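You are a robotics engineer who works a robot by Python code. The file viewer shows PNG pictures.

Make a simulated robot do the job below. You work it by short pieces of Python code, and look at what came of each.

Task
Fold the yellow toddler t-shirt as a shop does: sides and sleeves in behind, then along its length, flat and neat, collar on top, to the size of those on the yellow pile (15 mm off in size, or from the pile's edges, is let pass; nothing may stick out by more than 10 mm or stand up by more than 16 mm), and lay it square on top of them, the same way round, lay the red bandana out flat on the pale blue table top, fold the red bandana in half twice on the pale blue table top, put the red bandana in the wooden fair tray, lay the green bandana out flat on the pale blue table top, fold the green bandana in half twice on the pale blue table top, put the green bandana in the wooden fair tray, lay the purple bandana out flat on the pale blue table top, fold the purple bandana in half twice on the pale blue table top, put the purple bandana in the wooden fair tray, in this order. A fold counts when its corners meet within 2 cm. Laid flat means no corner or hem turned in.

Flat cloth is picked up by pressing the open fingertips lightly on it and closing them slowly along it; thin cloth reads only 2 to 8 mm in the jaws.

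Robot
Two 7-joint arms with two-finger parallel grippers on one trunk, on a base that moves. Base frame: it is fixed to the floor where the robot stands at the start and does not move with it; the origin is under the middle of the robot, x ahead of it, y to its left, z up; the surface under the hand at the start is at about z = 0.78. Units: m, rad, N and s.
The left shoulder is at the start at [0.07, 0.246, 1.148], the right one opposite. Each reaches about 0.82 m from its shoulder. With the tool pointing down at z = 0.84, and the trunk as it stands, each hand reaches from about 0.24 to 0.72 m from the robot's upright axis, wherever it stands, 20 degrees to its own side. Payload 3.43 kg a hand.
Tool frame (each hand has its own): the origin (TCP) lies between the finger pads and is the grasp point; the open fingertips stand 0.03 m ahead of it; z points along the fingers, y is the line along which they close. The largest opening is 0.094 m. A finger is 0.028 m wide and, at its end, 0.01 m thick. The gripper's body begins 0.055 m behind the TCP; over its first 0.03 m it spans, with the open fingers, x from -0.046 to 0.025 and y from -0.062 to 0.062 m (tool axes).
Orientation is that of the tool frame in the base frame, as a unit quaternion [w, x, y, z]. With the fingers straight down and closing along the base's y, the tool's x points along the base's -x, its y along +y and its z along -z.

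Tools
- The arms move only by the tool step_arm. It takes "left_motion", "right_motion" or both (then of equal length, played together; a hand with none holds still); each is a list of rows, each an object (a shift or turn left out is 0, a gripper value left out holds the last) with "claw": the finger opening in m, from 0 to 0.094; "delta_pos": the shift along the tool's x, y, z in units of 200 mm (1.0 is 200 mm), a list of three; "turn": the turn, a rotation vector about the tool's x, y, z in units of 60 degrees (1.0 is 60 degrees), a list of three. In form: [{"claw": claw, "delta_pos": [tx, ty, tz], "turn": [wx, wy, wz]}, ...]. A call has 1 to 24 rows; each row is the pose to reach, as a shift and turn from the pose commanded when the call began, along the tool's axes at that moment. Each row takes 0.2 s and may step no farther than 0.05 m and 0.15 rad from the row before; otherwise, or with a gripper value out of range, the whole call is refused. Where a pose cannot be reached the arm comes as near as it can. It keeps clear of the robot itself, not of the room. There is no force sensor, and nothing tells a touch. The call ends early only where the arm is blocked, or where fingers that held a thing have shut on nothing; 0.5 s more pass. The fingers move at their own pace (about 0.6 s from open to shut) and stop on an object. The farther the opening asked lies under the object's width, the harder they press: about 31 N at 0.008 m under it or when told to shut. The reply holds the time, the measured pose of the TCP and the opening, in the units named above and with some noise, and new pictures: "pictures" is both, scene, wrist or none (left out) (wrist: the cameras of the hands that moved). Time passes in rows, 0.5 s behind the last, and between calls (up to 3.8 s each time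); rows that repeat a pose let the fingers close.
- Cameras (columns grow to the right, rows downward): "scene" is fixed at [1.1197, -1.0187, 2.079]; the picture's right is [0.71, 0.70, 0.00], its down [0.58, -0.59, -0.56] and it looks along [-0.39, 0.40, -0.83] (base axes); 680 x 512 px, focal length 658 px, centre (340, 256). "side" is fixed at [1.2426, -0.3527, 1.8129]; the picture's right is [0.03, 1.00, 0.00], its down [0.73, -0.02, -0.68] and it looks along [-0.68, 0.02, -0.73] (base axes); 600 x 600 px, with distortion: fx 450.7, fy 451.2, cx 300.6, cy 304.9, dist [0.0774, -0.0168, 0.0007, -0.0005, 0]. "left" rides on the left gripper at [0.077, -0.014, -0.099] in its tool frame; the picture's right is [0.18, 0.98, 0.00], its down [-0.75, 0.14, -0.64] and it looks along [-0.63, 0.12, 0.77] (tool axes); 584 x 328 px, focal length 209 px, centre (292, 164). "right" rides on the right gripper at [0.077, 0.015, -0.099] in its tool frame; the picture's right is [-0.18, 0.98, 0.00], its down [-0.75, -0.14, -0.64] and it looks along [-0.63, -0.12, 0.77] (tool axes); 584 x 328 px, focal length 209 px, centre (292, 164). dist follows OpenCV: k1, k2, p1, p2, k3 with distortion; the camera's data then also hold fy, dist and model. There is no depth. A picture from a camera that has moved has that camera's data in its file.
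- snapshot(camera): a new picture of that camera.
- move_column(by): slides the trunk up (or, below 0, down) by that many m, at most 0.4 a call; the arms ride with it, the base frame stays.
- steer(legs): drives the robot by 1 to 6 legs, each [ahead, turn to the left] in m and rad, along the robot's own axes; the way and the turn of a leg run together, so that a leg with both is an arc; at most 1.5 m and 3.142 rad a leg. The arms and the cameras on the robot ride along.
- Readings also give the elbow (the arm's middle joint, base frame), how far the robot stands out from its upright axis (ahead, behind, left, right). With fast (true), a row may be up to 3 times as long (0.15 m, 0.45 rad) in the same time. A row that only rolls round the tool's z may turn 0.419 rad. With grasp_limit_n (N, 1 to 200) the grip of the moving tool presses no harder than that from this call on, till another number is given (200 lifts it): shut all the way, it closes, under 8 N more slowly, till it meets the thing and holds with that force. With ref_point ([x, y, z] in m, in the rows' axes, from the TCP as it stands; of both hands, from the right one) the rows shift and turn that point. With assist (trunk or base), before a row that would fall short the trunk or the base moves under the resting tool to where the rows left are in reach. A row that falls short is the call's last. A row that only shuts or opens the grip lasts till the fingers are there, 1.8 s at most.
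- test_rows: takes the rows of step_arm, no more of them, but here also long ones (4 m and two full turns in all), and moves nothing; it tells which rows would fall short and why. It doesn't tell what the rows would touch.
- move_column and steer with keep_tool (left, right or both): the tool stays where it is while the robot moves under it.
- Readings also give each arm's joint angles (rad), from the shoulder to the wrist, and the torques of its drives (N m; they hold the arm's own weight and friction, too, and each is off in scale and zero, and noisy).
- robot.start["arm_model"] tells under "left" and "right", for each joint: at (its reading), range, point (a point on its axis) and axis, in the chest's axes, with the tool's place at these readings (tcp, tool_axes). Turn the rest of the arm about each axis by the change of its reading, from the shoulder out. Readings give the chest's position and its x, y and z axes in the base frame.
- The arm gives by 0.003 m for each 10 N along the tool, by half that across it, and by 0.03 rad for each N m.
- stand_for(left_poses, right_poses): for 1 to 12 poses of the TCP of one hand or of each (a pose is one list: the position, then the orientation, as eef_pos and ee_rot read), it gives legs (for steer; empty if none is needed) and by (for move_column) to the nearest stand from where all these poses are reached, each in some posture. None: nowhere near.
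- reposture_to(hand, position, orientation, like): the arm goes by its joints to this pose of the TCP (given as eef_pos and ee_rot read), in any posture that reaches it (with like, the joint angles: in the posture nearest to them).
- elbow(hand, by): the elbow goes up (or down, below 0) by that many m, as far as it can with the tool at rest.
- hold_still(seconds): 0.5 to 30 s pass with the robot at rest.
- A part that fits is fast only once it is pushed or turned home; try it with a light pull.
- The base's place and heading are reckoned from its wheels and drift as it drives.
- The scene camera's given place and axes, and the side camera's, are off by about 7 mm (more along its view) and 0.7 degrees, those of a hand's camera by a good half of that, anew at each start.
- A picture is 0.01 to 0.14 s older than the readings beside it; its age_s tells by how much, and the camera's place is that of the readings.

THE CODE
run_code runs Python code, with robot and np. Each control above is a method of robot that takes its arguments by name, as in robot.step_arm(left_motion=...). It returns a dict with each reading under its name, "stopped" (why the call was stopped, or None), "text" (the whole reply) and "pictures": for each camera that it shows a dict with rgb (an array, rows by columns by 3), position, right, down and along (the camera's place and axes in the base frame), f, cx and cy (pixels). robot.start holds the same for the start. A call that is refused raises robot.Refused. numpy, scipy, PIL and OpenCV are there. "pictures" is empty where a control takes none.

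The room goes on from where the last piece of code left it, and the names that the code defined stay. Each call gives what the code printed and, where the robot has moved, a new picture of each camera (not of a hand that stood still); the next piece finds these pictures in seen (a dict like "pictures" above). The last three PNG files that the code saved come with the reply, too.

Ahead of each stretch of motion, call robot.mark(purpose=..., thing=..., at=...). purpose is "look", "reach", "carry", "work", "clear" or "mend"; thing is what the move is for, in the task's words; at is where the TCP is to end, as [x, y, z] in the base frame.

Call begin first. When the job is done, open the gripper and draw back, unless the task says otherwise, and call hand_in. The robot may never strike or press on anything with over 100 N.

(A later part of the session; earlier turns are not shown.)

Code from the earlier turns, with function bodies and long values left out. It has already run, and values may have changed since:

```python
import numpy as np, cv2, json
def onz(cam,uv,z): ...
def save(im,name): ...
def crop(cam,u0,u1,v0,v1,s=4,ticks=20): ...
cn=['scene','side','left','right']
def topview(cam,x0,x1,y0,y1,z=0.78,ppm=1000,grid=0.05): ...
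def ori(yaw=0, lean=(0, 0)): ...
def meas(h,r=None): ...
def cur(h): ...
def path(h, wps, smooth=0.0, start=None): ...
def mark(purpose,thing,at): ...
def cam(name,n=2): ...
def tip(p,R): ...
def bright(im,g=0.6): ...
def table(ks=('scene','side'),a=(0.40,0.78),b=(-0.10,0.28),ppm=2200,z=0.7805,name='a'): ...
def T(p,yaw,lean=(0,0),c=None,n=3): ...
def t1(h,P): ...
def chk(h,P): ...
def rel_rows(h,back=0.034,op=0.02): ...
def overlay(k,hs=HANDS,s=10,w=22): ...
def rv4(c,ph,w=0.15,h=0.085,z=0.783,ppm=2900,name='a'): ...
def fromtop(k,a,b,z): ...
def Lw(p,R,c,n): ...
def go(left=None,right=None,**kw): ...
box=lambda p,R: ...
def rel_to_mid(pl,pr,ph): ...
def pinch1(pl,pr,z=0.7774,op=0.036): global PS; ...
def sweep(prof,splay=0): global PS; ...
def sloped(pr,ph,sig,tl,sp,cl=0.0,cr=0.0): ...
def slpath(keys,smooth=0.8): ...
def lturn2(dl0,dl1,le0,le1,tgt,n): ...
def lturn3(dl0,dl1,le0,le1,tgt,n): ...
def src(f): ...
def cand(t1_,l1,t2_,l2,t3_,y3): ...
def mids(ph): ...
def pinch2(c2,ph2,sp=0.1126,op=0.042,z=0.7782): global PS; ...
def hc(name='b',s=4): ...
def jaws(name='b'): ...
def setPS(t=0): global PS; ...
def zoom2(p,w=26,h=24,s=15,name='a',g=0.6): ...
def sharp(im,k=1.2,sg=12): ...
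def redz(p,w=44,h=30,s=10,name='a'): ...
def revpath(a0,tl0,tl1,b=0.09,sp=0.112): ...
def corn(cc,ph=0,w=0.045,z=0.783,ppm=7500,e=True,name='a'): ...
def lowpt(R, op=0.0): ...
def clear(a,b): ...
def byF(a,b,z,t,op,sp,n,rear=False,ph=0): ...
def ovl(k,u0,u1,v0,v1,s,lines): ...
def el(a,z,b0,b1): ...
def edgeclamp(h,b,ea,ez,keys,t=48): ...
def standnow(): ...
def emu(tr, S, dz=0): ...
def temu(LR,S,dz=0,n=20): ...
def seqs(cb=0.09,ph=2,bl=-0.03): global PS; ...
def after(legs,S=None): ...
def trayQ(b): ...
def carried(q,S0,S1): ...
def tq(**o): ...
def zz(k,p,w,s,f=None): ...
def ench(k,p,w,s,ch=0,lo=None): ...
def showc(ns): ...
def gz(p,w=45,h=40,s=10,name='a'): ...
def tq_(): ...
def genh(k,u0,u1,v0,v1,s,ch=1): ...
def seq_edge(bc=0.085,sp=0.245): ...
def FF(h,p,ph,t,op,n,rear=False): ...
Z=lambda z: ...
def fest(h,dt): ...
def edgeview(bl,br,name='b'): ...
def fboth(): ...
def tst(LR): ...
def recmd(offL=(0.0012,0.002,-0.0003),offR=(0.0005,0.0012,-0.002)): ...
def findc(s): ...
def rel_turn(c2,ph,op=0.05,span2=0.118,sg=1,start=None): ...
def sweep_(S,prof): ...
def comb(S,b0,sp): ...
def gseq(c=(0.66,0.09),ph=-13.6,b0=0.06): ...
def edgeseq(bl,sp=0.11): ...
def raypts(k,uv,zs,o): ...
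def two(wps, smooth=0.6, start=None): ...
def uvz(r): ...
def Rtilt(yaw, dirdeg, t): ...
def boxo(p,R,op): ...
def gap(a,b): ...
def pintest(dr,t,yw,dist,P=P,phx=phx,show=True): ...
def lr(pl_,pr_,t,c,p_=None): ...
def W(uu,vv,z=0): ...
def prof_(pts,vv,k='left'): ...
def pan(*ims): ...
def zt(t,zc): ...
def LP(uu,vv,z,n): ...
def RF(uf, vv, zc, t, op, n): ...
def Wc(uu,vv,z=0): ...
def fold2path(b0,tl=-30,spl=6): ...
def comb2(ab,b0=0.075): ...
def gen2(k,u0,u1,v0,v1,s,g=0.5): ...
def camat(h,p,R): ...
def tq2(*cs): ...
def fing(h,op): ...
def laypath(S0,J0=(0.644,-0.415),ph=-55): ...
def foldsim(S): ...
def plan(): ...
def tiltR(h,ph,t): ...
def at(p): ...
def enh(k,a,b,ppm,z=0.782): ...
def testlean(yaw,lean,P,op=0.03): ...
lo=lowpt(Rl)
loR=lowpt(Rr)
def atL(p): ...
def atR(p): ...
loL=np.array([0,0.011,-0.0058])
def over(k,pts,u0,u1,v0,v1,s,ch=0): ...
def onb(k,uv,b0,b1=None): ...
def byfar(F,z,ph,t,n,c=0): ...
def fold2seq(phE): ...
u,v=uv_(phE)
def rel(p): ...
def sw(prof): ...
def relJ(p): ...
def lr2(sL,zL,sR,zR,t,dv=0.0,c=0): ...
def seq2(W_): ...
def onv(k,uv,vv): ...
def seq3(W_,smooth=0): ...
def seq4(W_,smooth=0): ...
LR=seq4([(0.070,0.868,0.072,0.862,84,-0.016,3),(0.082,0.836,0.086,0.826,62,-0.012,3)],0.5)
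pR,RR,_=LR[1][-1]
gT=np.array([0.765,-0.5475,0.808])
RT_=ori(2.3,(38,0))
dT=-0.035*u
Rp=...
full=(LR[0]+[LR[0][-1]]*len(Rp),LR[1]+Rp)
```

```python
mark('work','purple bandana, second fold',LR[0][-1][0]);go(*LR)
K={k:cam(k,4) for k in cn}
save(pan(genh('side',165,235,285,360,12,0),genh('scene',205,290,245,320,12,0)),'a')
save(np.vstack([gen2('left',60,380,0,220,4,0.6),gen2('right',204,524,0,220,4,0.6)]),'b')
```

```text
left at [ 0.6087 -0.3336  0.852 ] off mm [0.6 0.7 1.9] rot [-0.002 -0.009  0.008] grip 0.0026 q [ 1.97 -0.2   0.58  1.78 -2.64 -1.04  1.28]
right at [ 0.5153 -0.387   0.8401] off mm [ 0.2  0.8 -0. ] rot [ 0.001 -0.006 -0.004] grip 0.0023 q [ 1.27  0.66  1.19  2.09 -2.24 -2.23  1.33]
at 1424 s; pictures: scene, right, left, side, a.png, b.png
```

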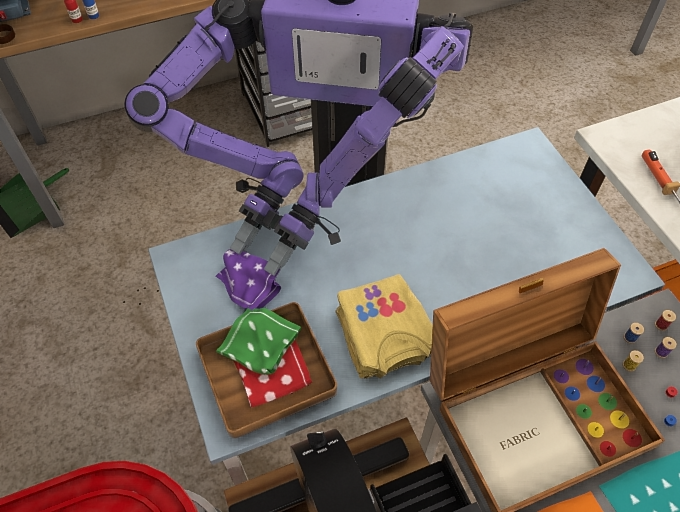

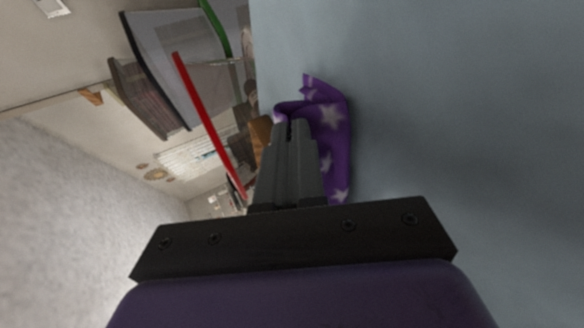

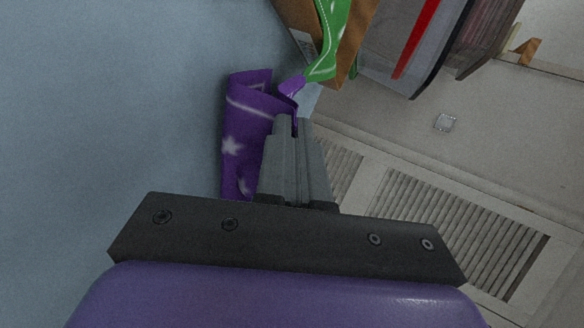

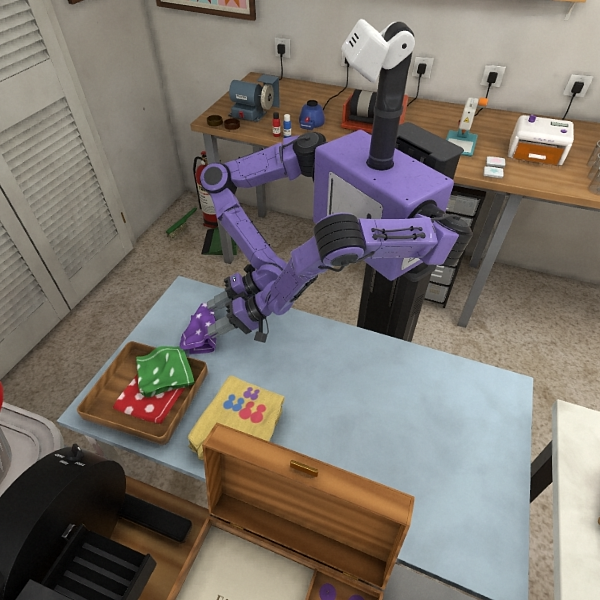

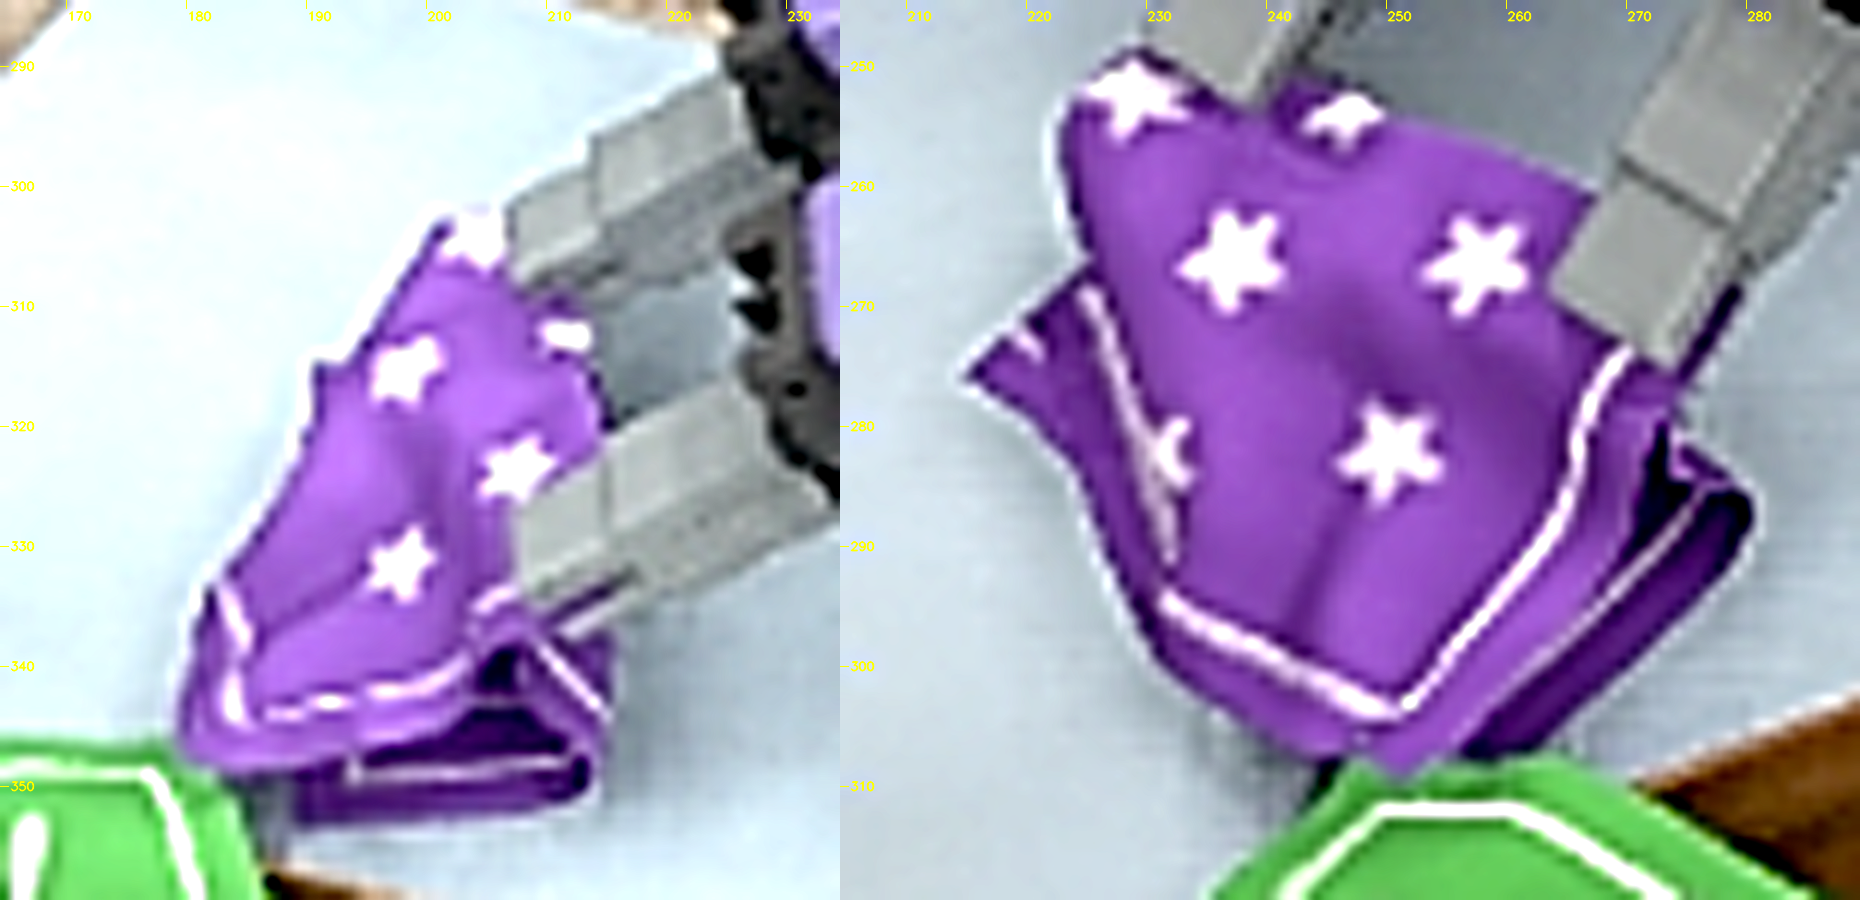

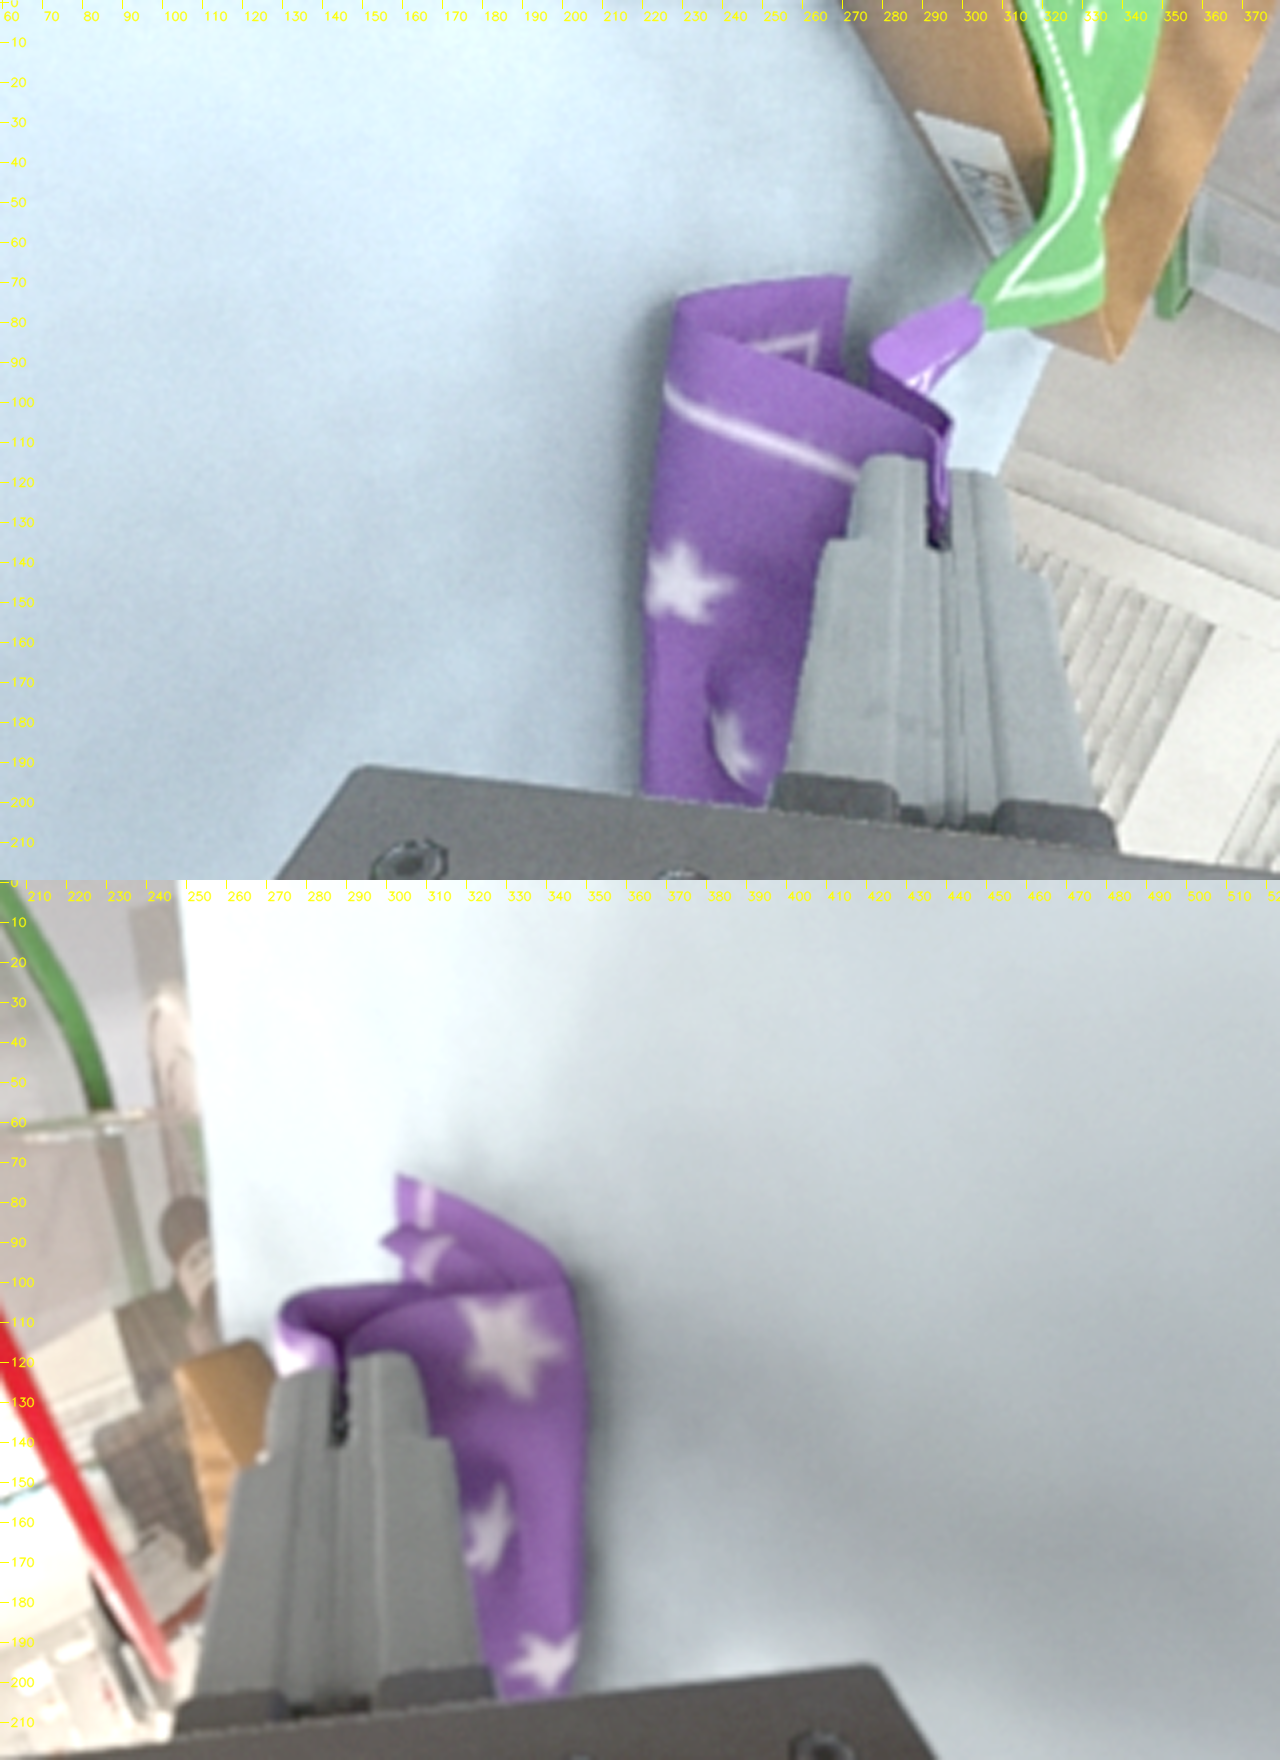

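```python
K={k:cam(k,8) for k in cn}
for nm,o in dict(Pb=dict(side=(189,353.5),left=(271.5,68.5)),Pbw=dict(side=(194,349),left=(263,83)),J=dict(side=(182,348.5),scene=(250.5,309),left=(304,77)),Paw=dict(side=(184.5,344.5),scene=(250.5,304)),nearhem=dict(scene=(214.5,276),right=(303,73)),near2=dict(scene=(225,268.5),right=(310,93))).items():
    p,e=tq(**o);print(nm,p,e,relJ(p))
save(pan(genh('side',175,220,330,360,24,0),genh('left',235,320,60,115,10,0)),'a')
save(pan(genh('scene',235,285,275,315,20,0),genh('right',270,350,65,120,10,0)),'b')
```

```text
Pb [ 0.6723 -0.4     0.7798] [0.9, 0.9] (-19, 4, 0.7798)
Pbw [ 0.6553 -0.3935  0.7815] [0.2, 0.2] (-33, -7, 0.7815)
J [ 0.6788 -0.4158  0.806 ] [3.7, 2.3, 2.1] (-2, 1, 0.806)
Paw [ 0.6645 -0.4139  0.8035] [0.0, 0.0] (-11, -10, 0.8035)
nearhem [ 0.5444 -0.4682  0.7779] [0.1, 0.1] (-29, -141, 0.7779)
near2 [ 0.539  -0.4406  0.7872] [1.1, 1.1] (-55, -131, 0.7872)
at 1424 s; pictures: a.png, b.png
```

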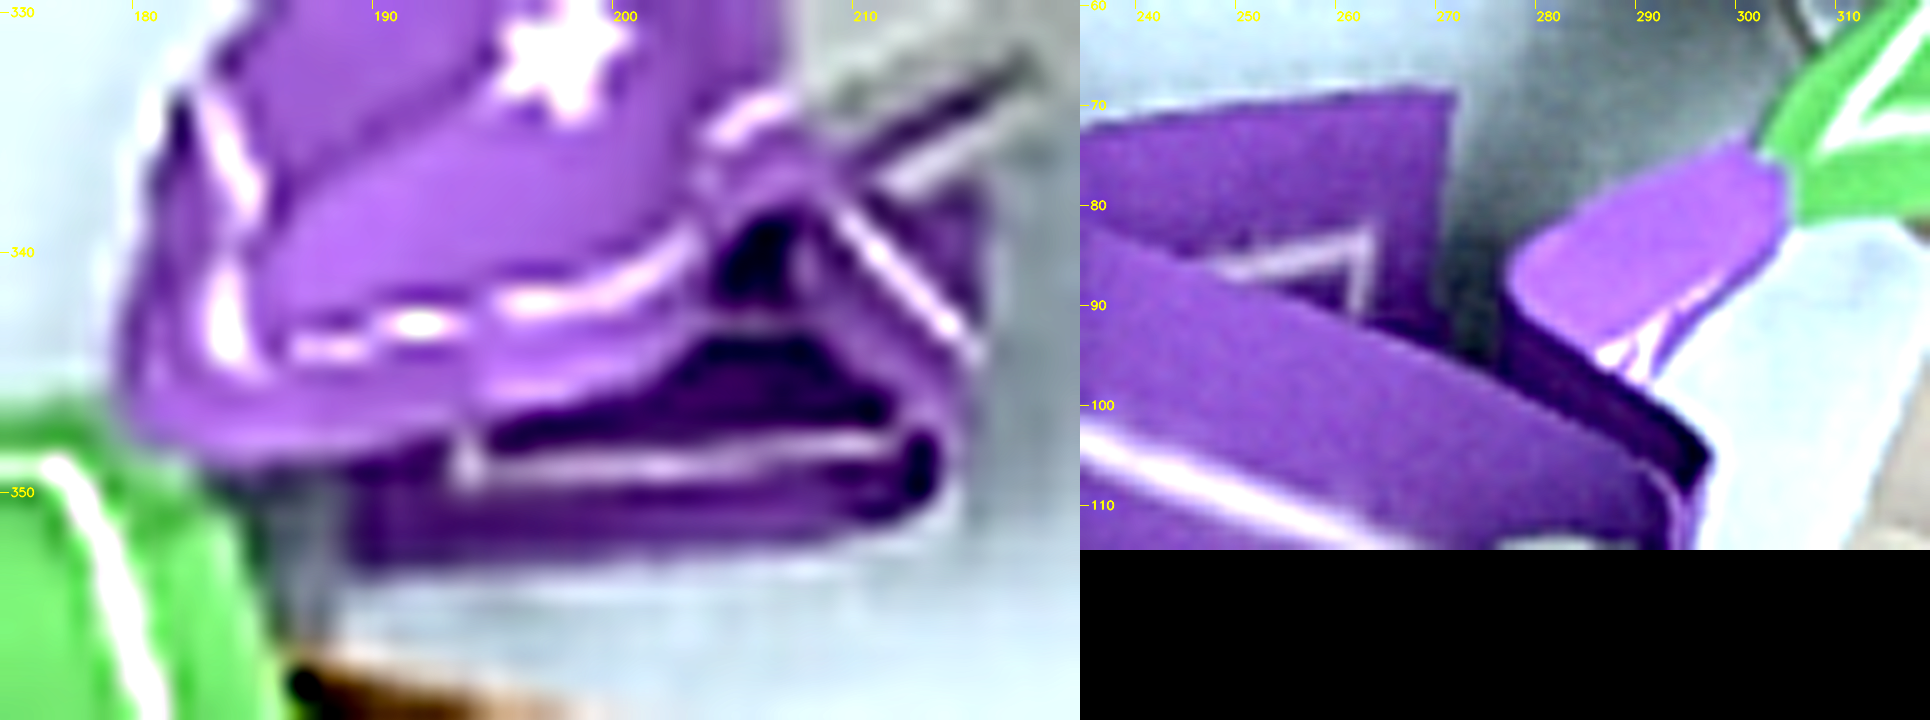

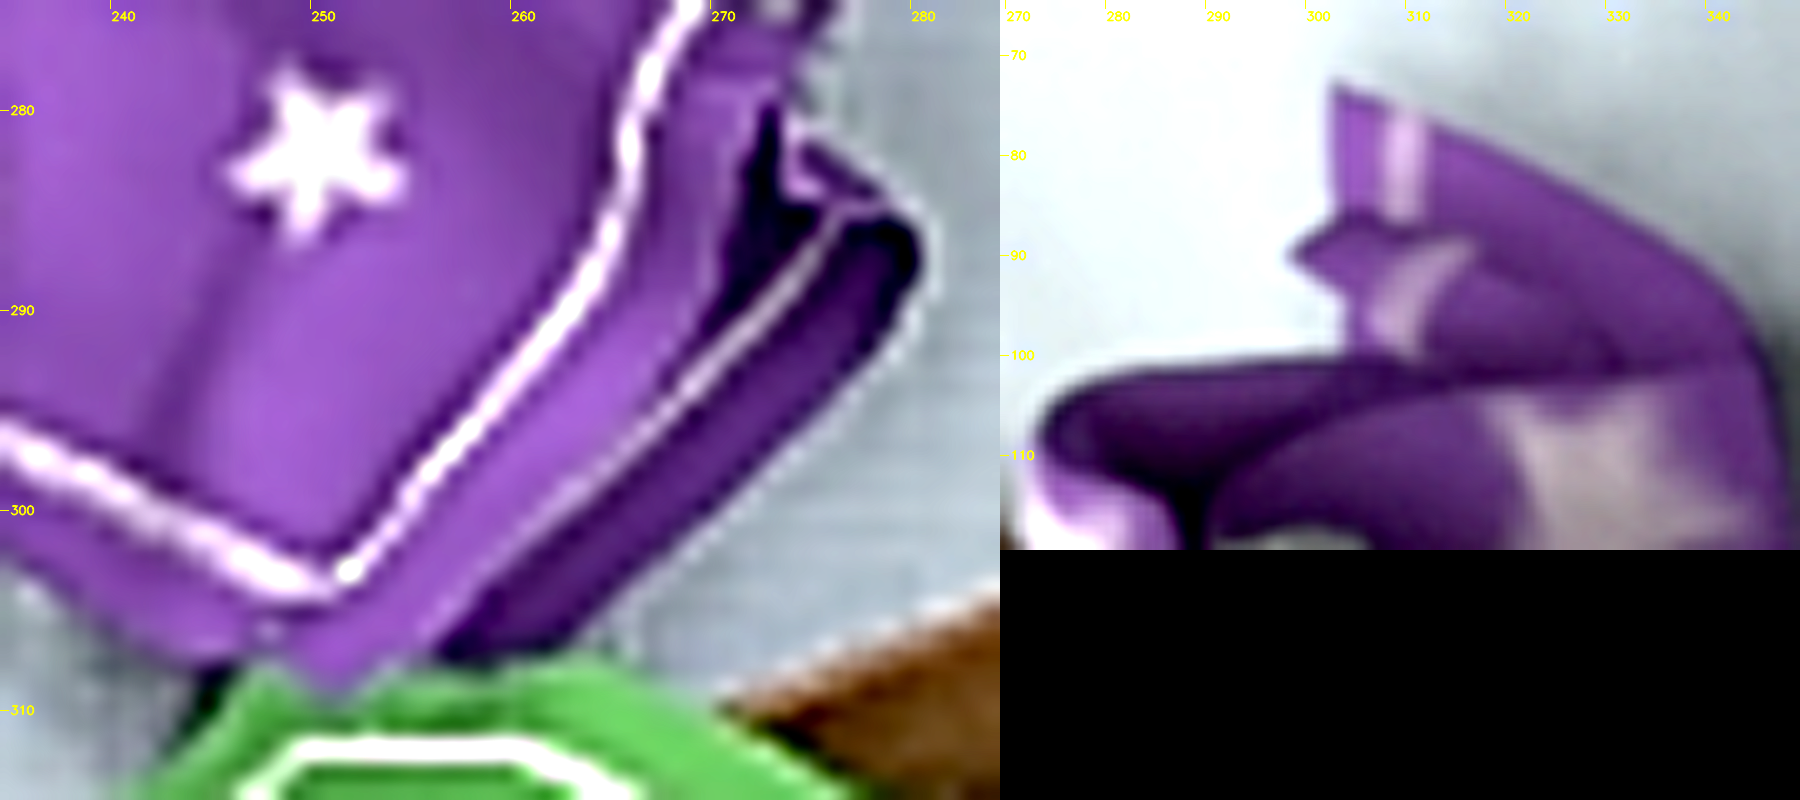

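```python
print(relJ(onz(K['left'],np.array([270.5,90.]),0.783)))
pR,RR,_=cur('right');Rrel=(pR.copy(),RR.copy())
gT=np.array([0.765,-0.5475,0.808]);RT_=ori(2.3,(38,0))
Rp=path('right',[(pR,RR,0.018,3),(pR-0.028*RR[:,2]-0.004*u,RR,0.018,2)],0)
Rp+=path('right',[(pR-0.032*u-0.025*v+Z(0.05),RR,0.02,2),T((0.61,-0.53,0.89),14,(36,-20),0.02,5),Lw(gT-0.04*RT_[:,2]+Z(0.008),RT_,0.022,6)],0.5,start=Rp[-1])
print(t1('right',Rp),chk('right',Rp),[gap(cur('left'),b) for b in Rp])
mark('reach','wooden fair tray',Rp[-1][0]);go(right=Rp)
K={k:cam(k,4) for k in cn}
save(pan(genh('side',165,235,285,360,12,0),genh('scene',205,290,245,320,12,0)),'a')
save(pan(topview(K['right'],0.70,0.86,-0.60,-0.48,0.817,5000,0.01),bright(crop(K['right'],170,420,20,200,4,20))),'b')
```

```text
(-20, -17, 0.783)
every row is in reach [0.038 0.144] [0.017, 0.017, 0.017, 0.017, 0.017, 0.03, 0.041, 0.035, 0.029, 0.028, 0.05, 0.089, 0.102, 0.111, 0.119, 0.122, 0.129, 0.14]
right at [ 0.7215 -0.5477  0.8716] off mm [-0.4 -0.2  0.4] rot [ 0.003 -0.002 -0.   ] grip 0.0209 q [ 1.35  0.54  1.6   0.97 -1.35 -0.85  0.02]
at 1429 s; pictures: scene, right, side, a.png, b.png
```

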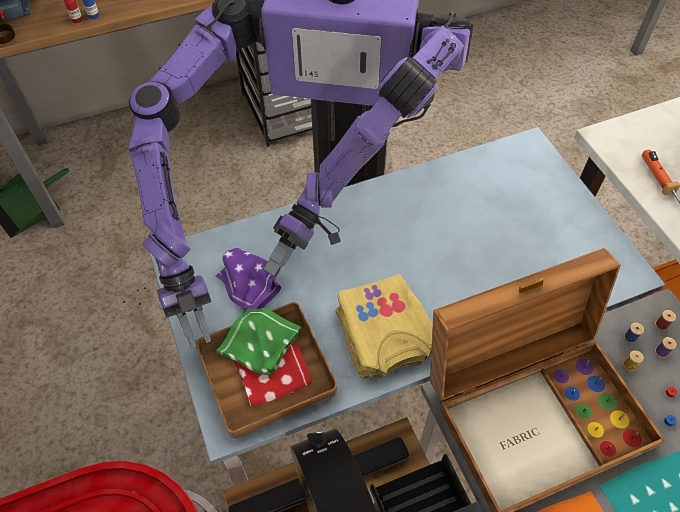

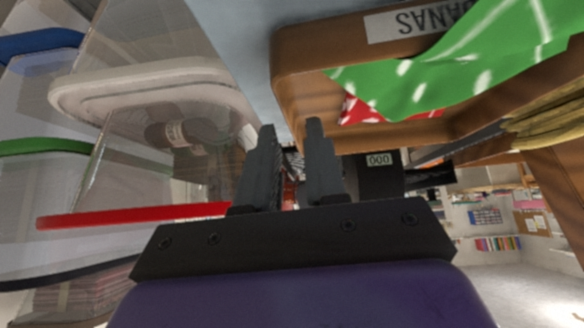

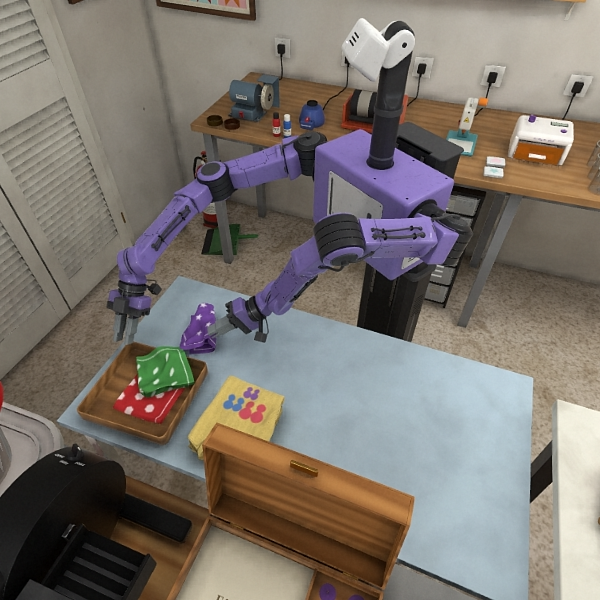

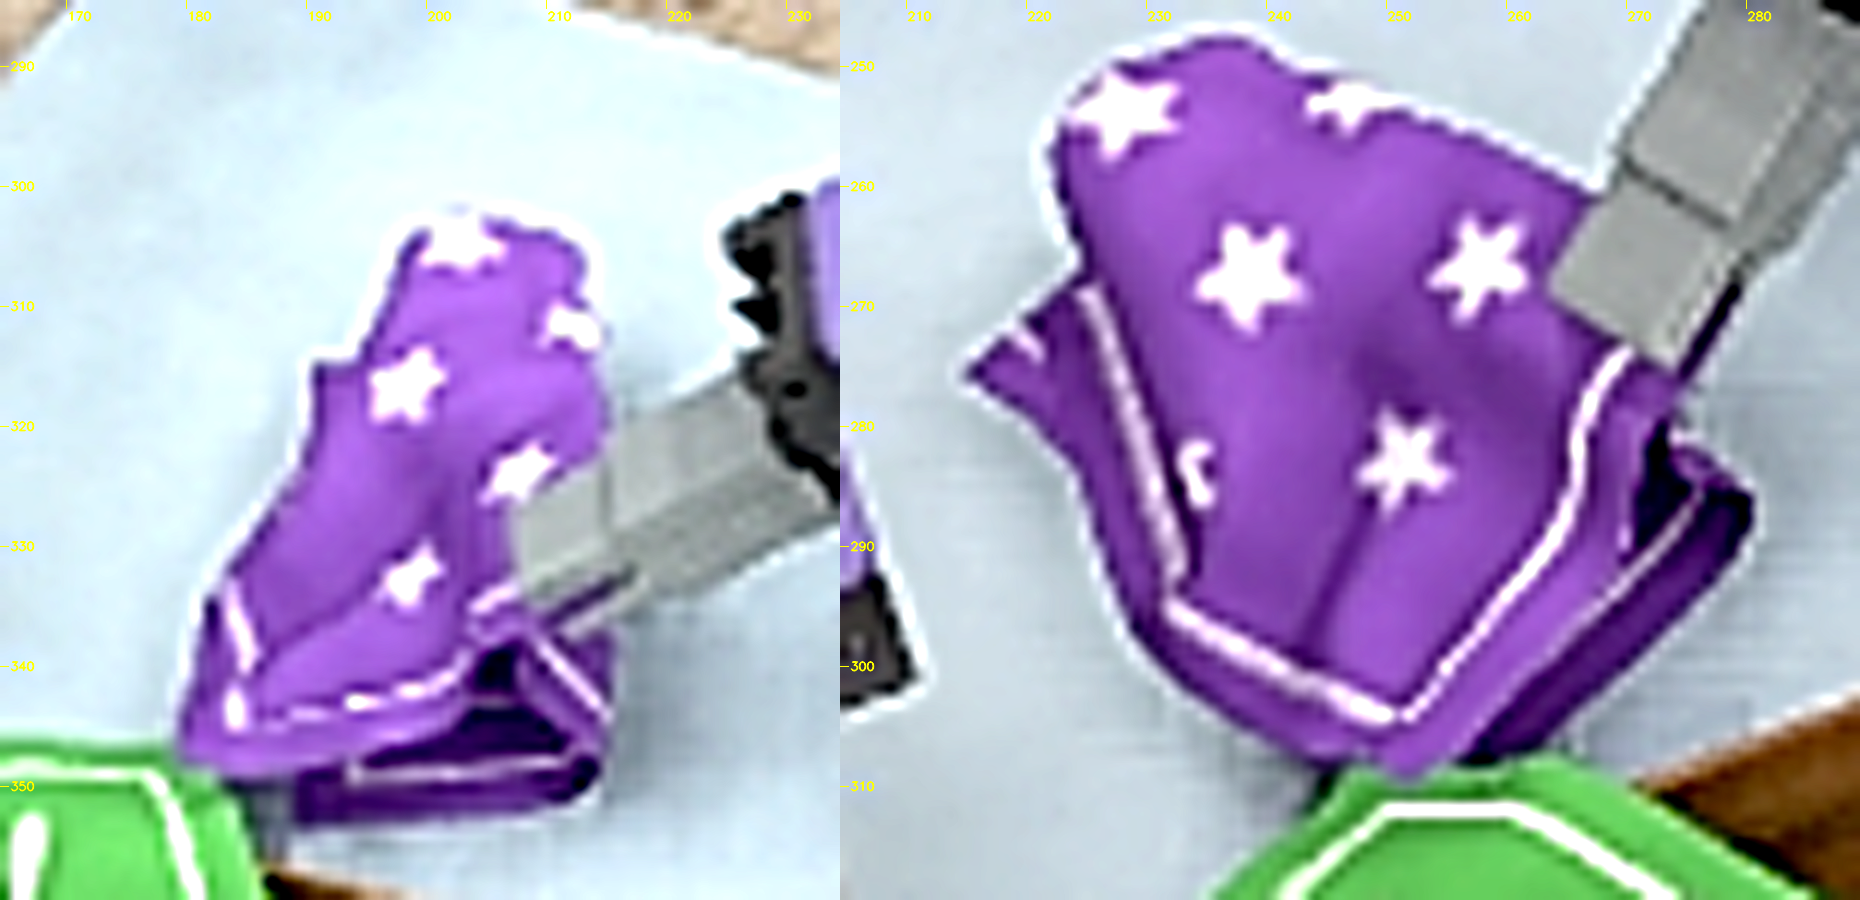

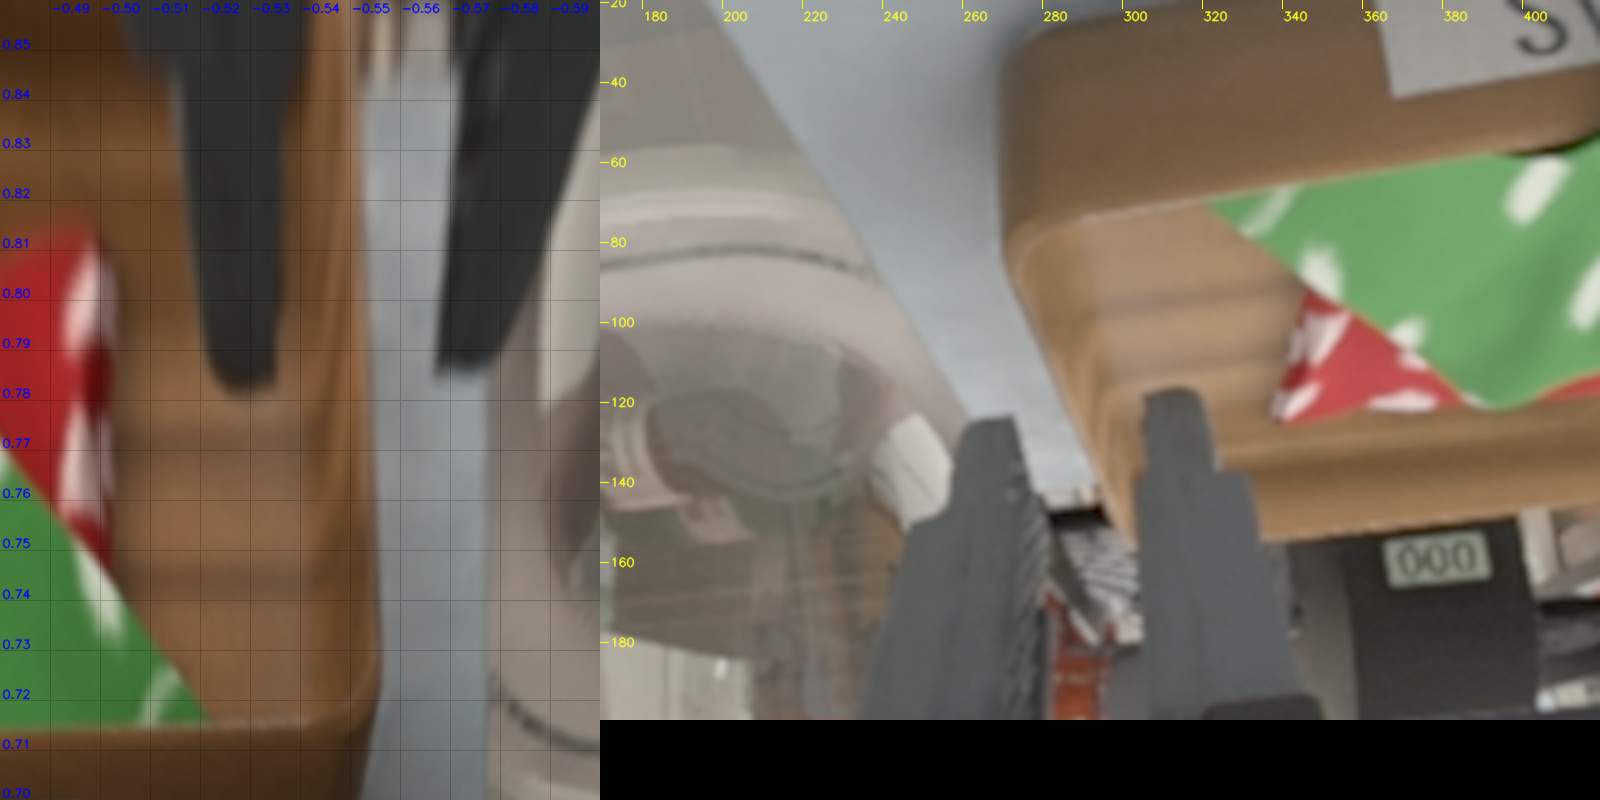

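```python
gT=np.array([0.765,-0.552,0.808]);dT=-0.028*u-0.003*v
Rp=path('right',[Lw(gT,RT_,0.022,3),Lw(gT,RT_,0.0,3),Lw(gT,RT_,0.0,1)],0)
mark('work','wooden fair tray',Rp[-1][0]);go(right=Rp)
g=meas('right');print(g[2] if len(g)>2 else '')
a_,b_=lr2(0.106,0.829,0.106,0.829,62,-0.012)
Lp=path('left',[(*a_,6)],0);Rp=path('right',[Lw(gT+dT,RT_,0.0,6)],0)
print(tst((Lp,Rp)))
go(Lp,Rp)
K={k:cam(k,4) for k in cn}
save(pan(genh('side',170,240,285,360,12,0),genh('scene',205,295,240,315,11,0)),'a')
save(gen2('left',160,400,20,200,5,0.6),'b')
table(ks=('scene','side'),a=(0.64,0.97),b=(-0.60,-0.24),ppm=2000,z=0.817,name='c')
```

```text
right at [ 0.7468 -0.5517  0.8314] off mm [ 0.3  0.3 -0.2] rot [ 0.011 -0.005 -0.004] grip 0.0038 q [ 1.28  0.34  1.64  0.62 -1.24 -0.82 -0.22]

every row is in reach
left at [ 0.5963 -0.3135  0.8447] off mm [0.8 0.5 1.6] rot [-0.003 -0.007  0.011] grip 0.0026 q [ 1.96 -0.18  0.58  1.85 -2.64 -1.13  1.32]
right at [ 0.7292 -0.5302  0.8317] off mm [ 0.1 -0.3  0.1] rot [ 0.009 -0.006 -0.01 ] grip 0.0038 q [ 1.29  0.48  1.58  0.92 -1.4  -0.77  0.02]
at 1433 s; pictures: scene, right, left, side, a.png, b.png, c.png
```

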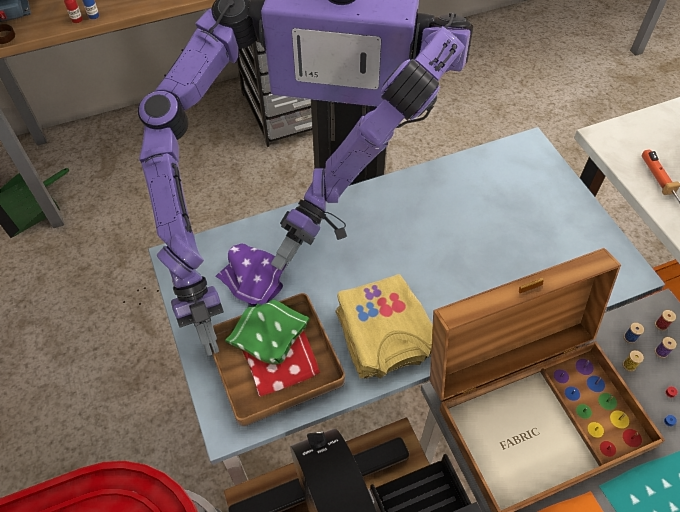

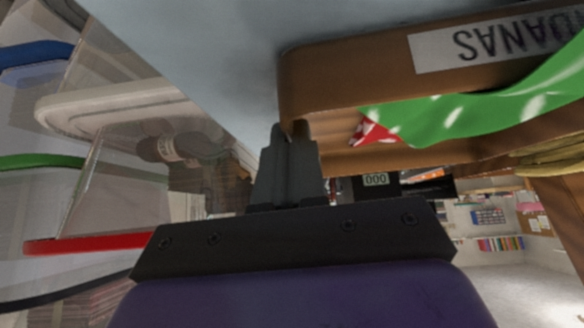

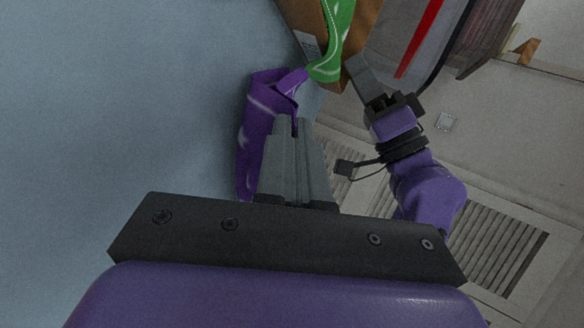

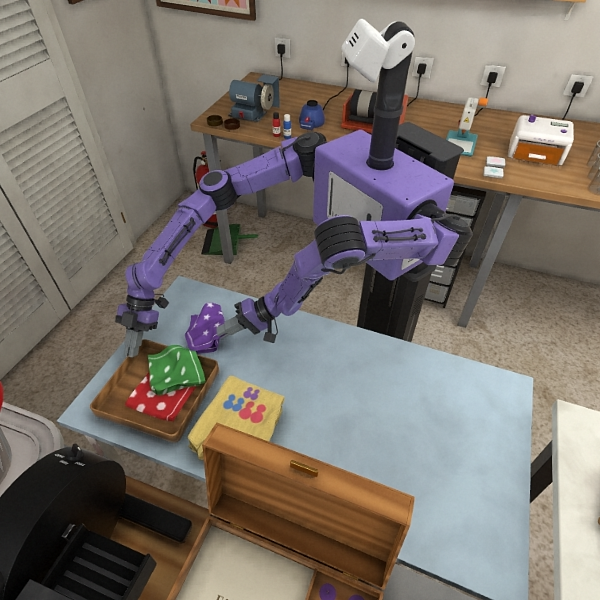

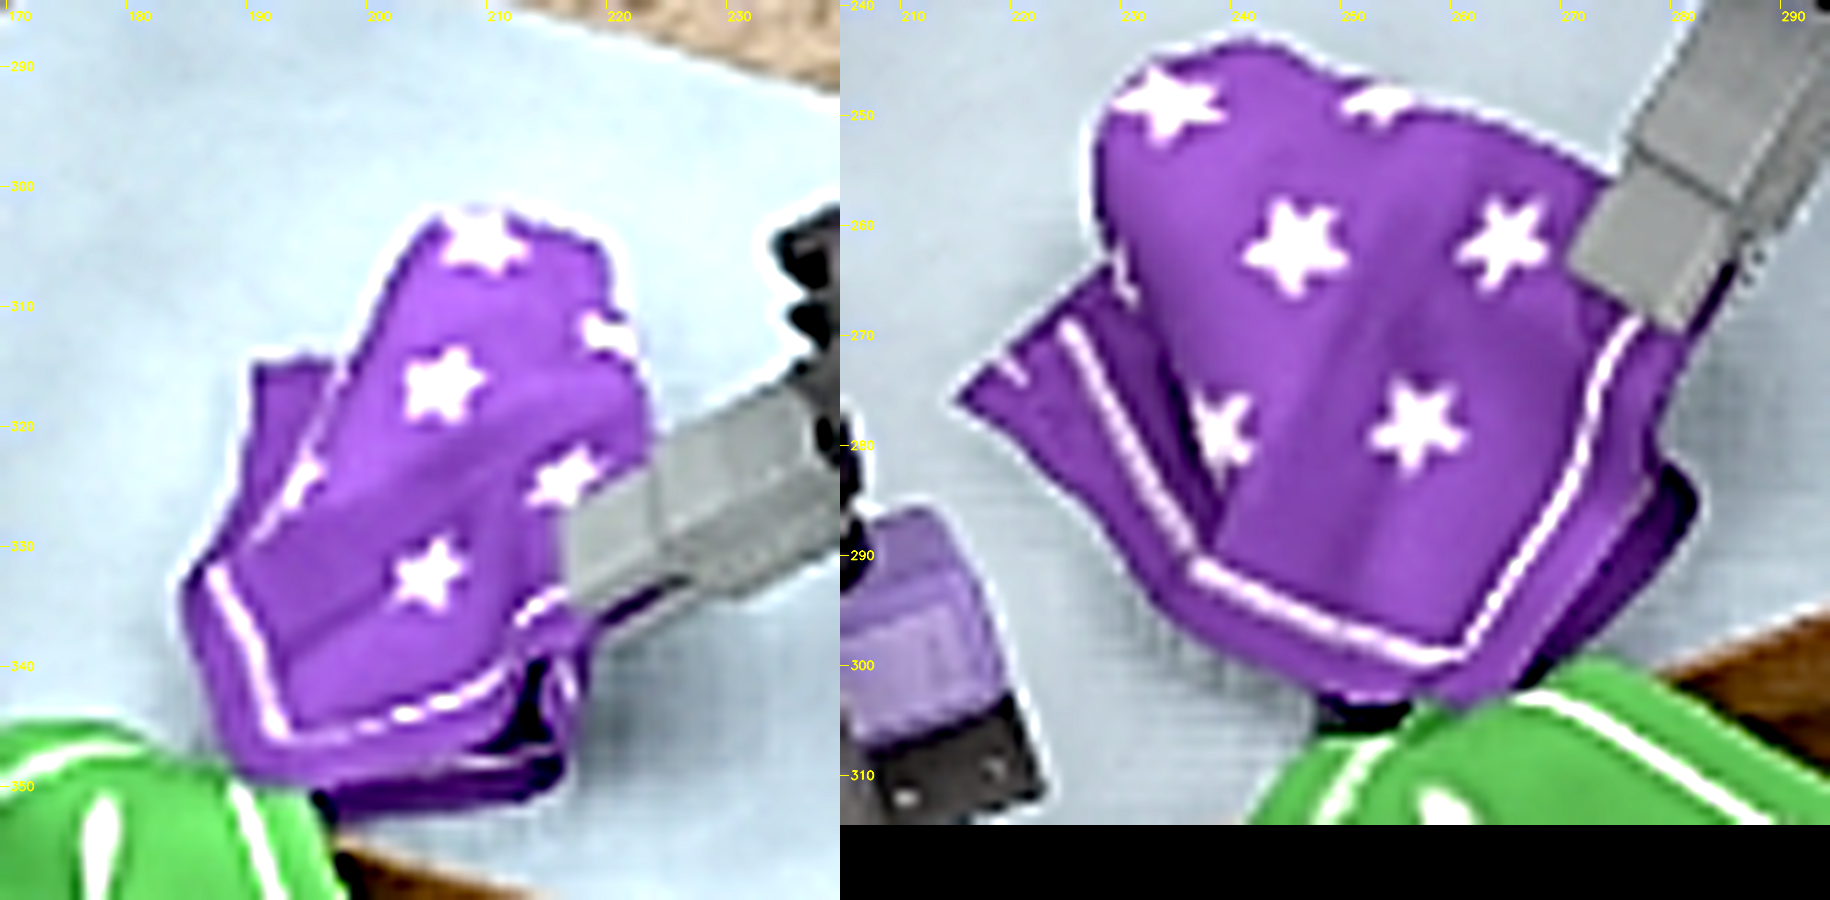

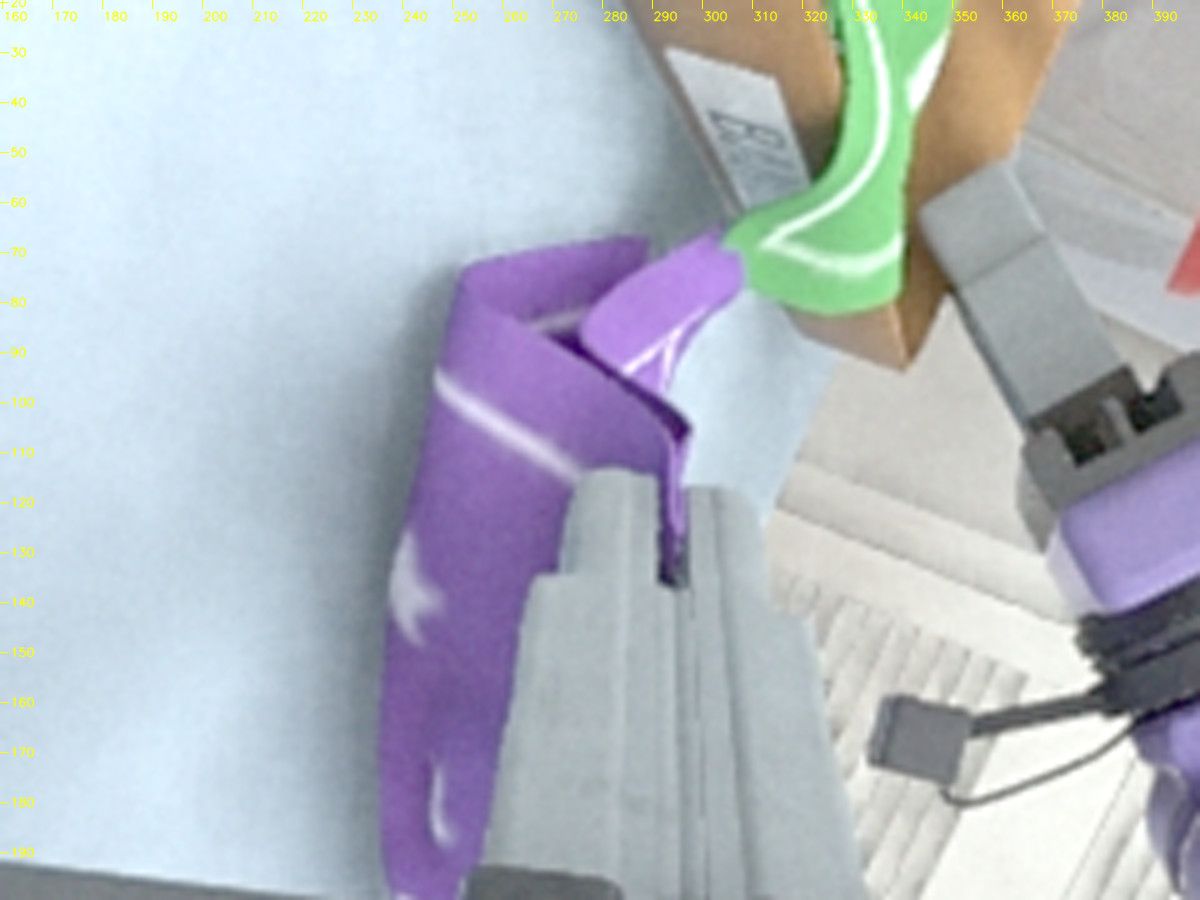

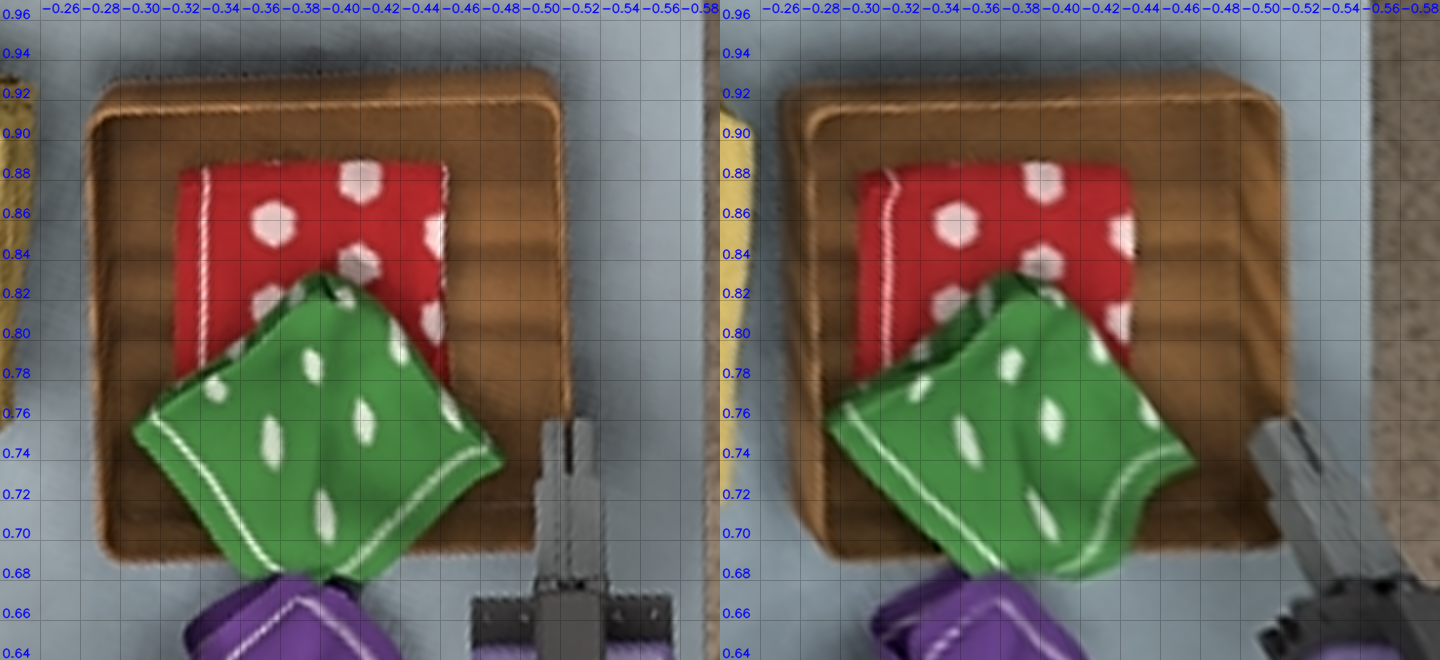

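```python
K={k:cam(k,8) for k in cn}
print('Pb',relJ(onz(K['left'],np.array([289,67.]),0.7815)))
for nm,o in dict(J=dict(side=(190.5,349.5),scene=(261,303.5),left=(305,69)),Paw=dict(side=(193,346.3),scene=(261,299.3)),nearhem=dict(scene=(215,276),side=(190.5,314.5)),ridgeN=dict(scene=(242,243),side=(219,305)),starN=dict(scene=(234,249),side=(210,304.5)),hemmid=dict(scene=(236.5,291),side=(187.5,332))).items():
    p,e=tq(**o);print(nm,p,e,relJ(p))
save(pan(genh('side',178,222,325,358,24,0),genh('scene',240,285,280,313,20,0)),'a')
save(genh('left',245,335,50,115,14,0),'b')
```

```text
Pb (-22, 4, 0.7815)
J [ 0.6716 -0.3911  0.8008] [0.4, 1.0, 0.6] (-27, 8, 0.8008)
Paw [ 0.662  -0.3883  0.8043] [0.1, 0.1] (-34, 1, 0.8043)
nearhem [ 0.5492 -0.4672  0.7854] [0.7, 0.7] (-27, -136, 0.7854)
ridgeN [ 0.5126 -0.3844  0.8254] [0.7, 0.7] (-117, -123, 0.8254)
starN [ 0.5248 -0.4071  0.8301] [0.1, 0.1] (-91, -125, 0.8301)
hemmid [ 0.6178 -0.433   0.7983] [1.0, 1.0] (-20, -60, 0.7983)
at 1433 s; pictures: a.png, b.png
```

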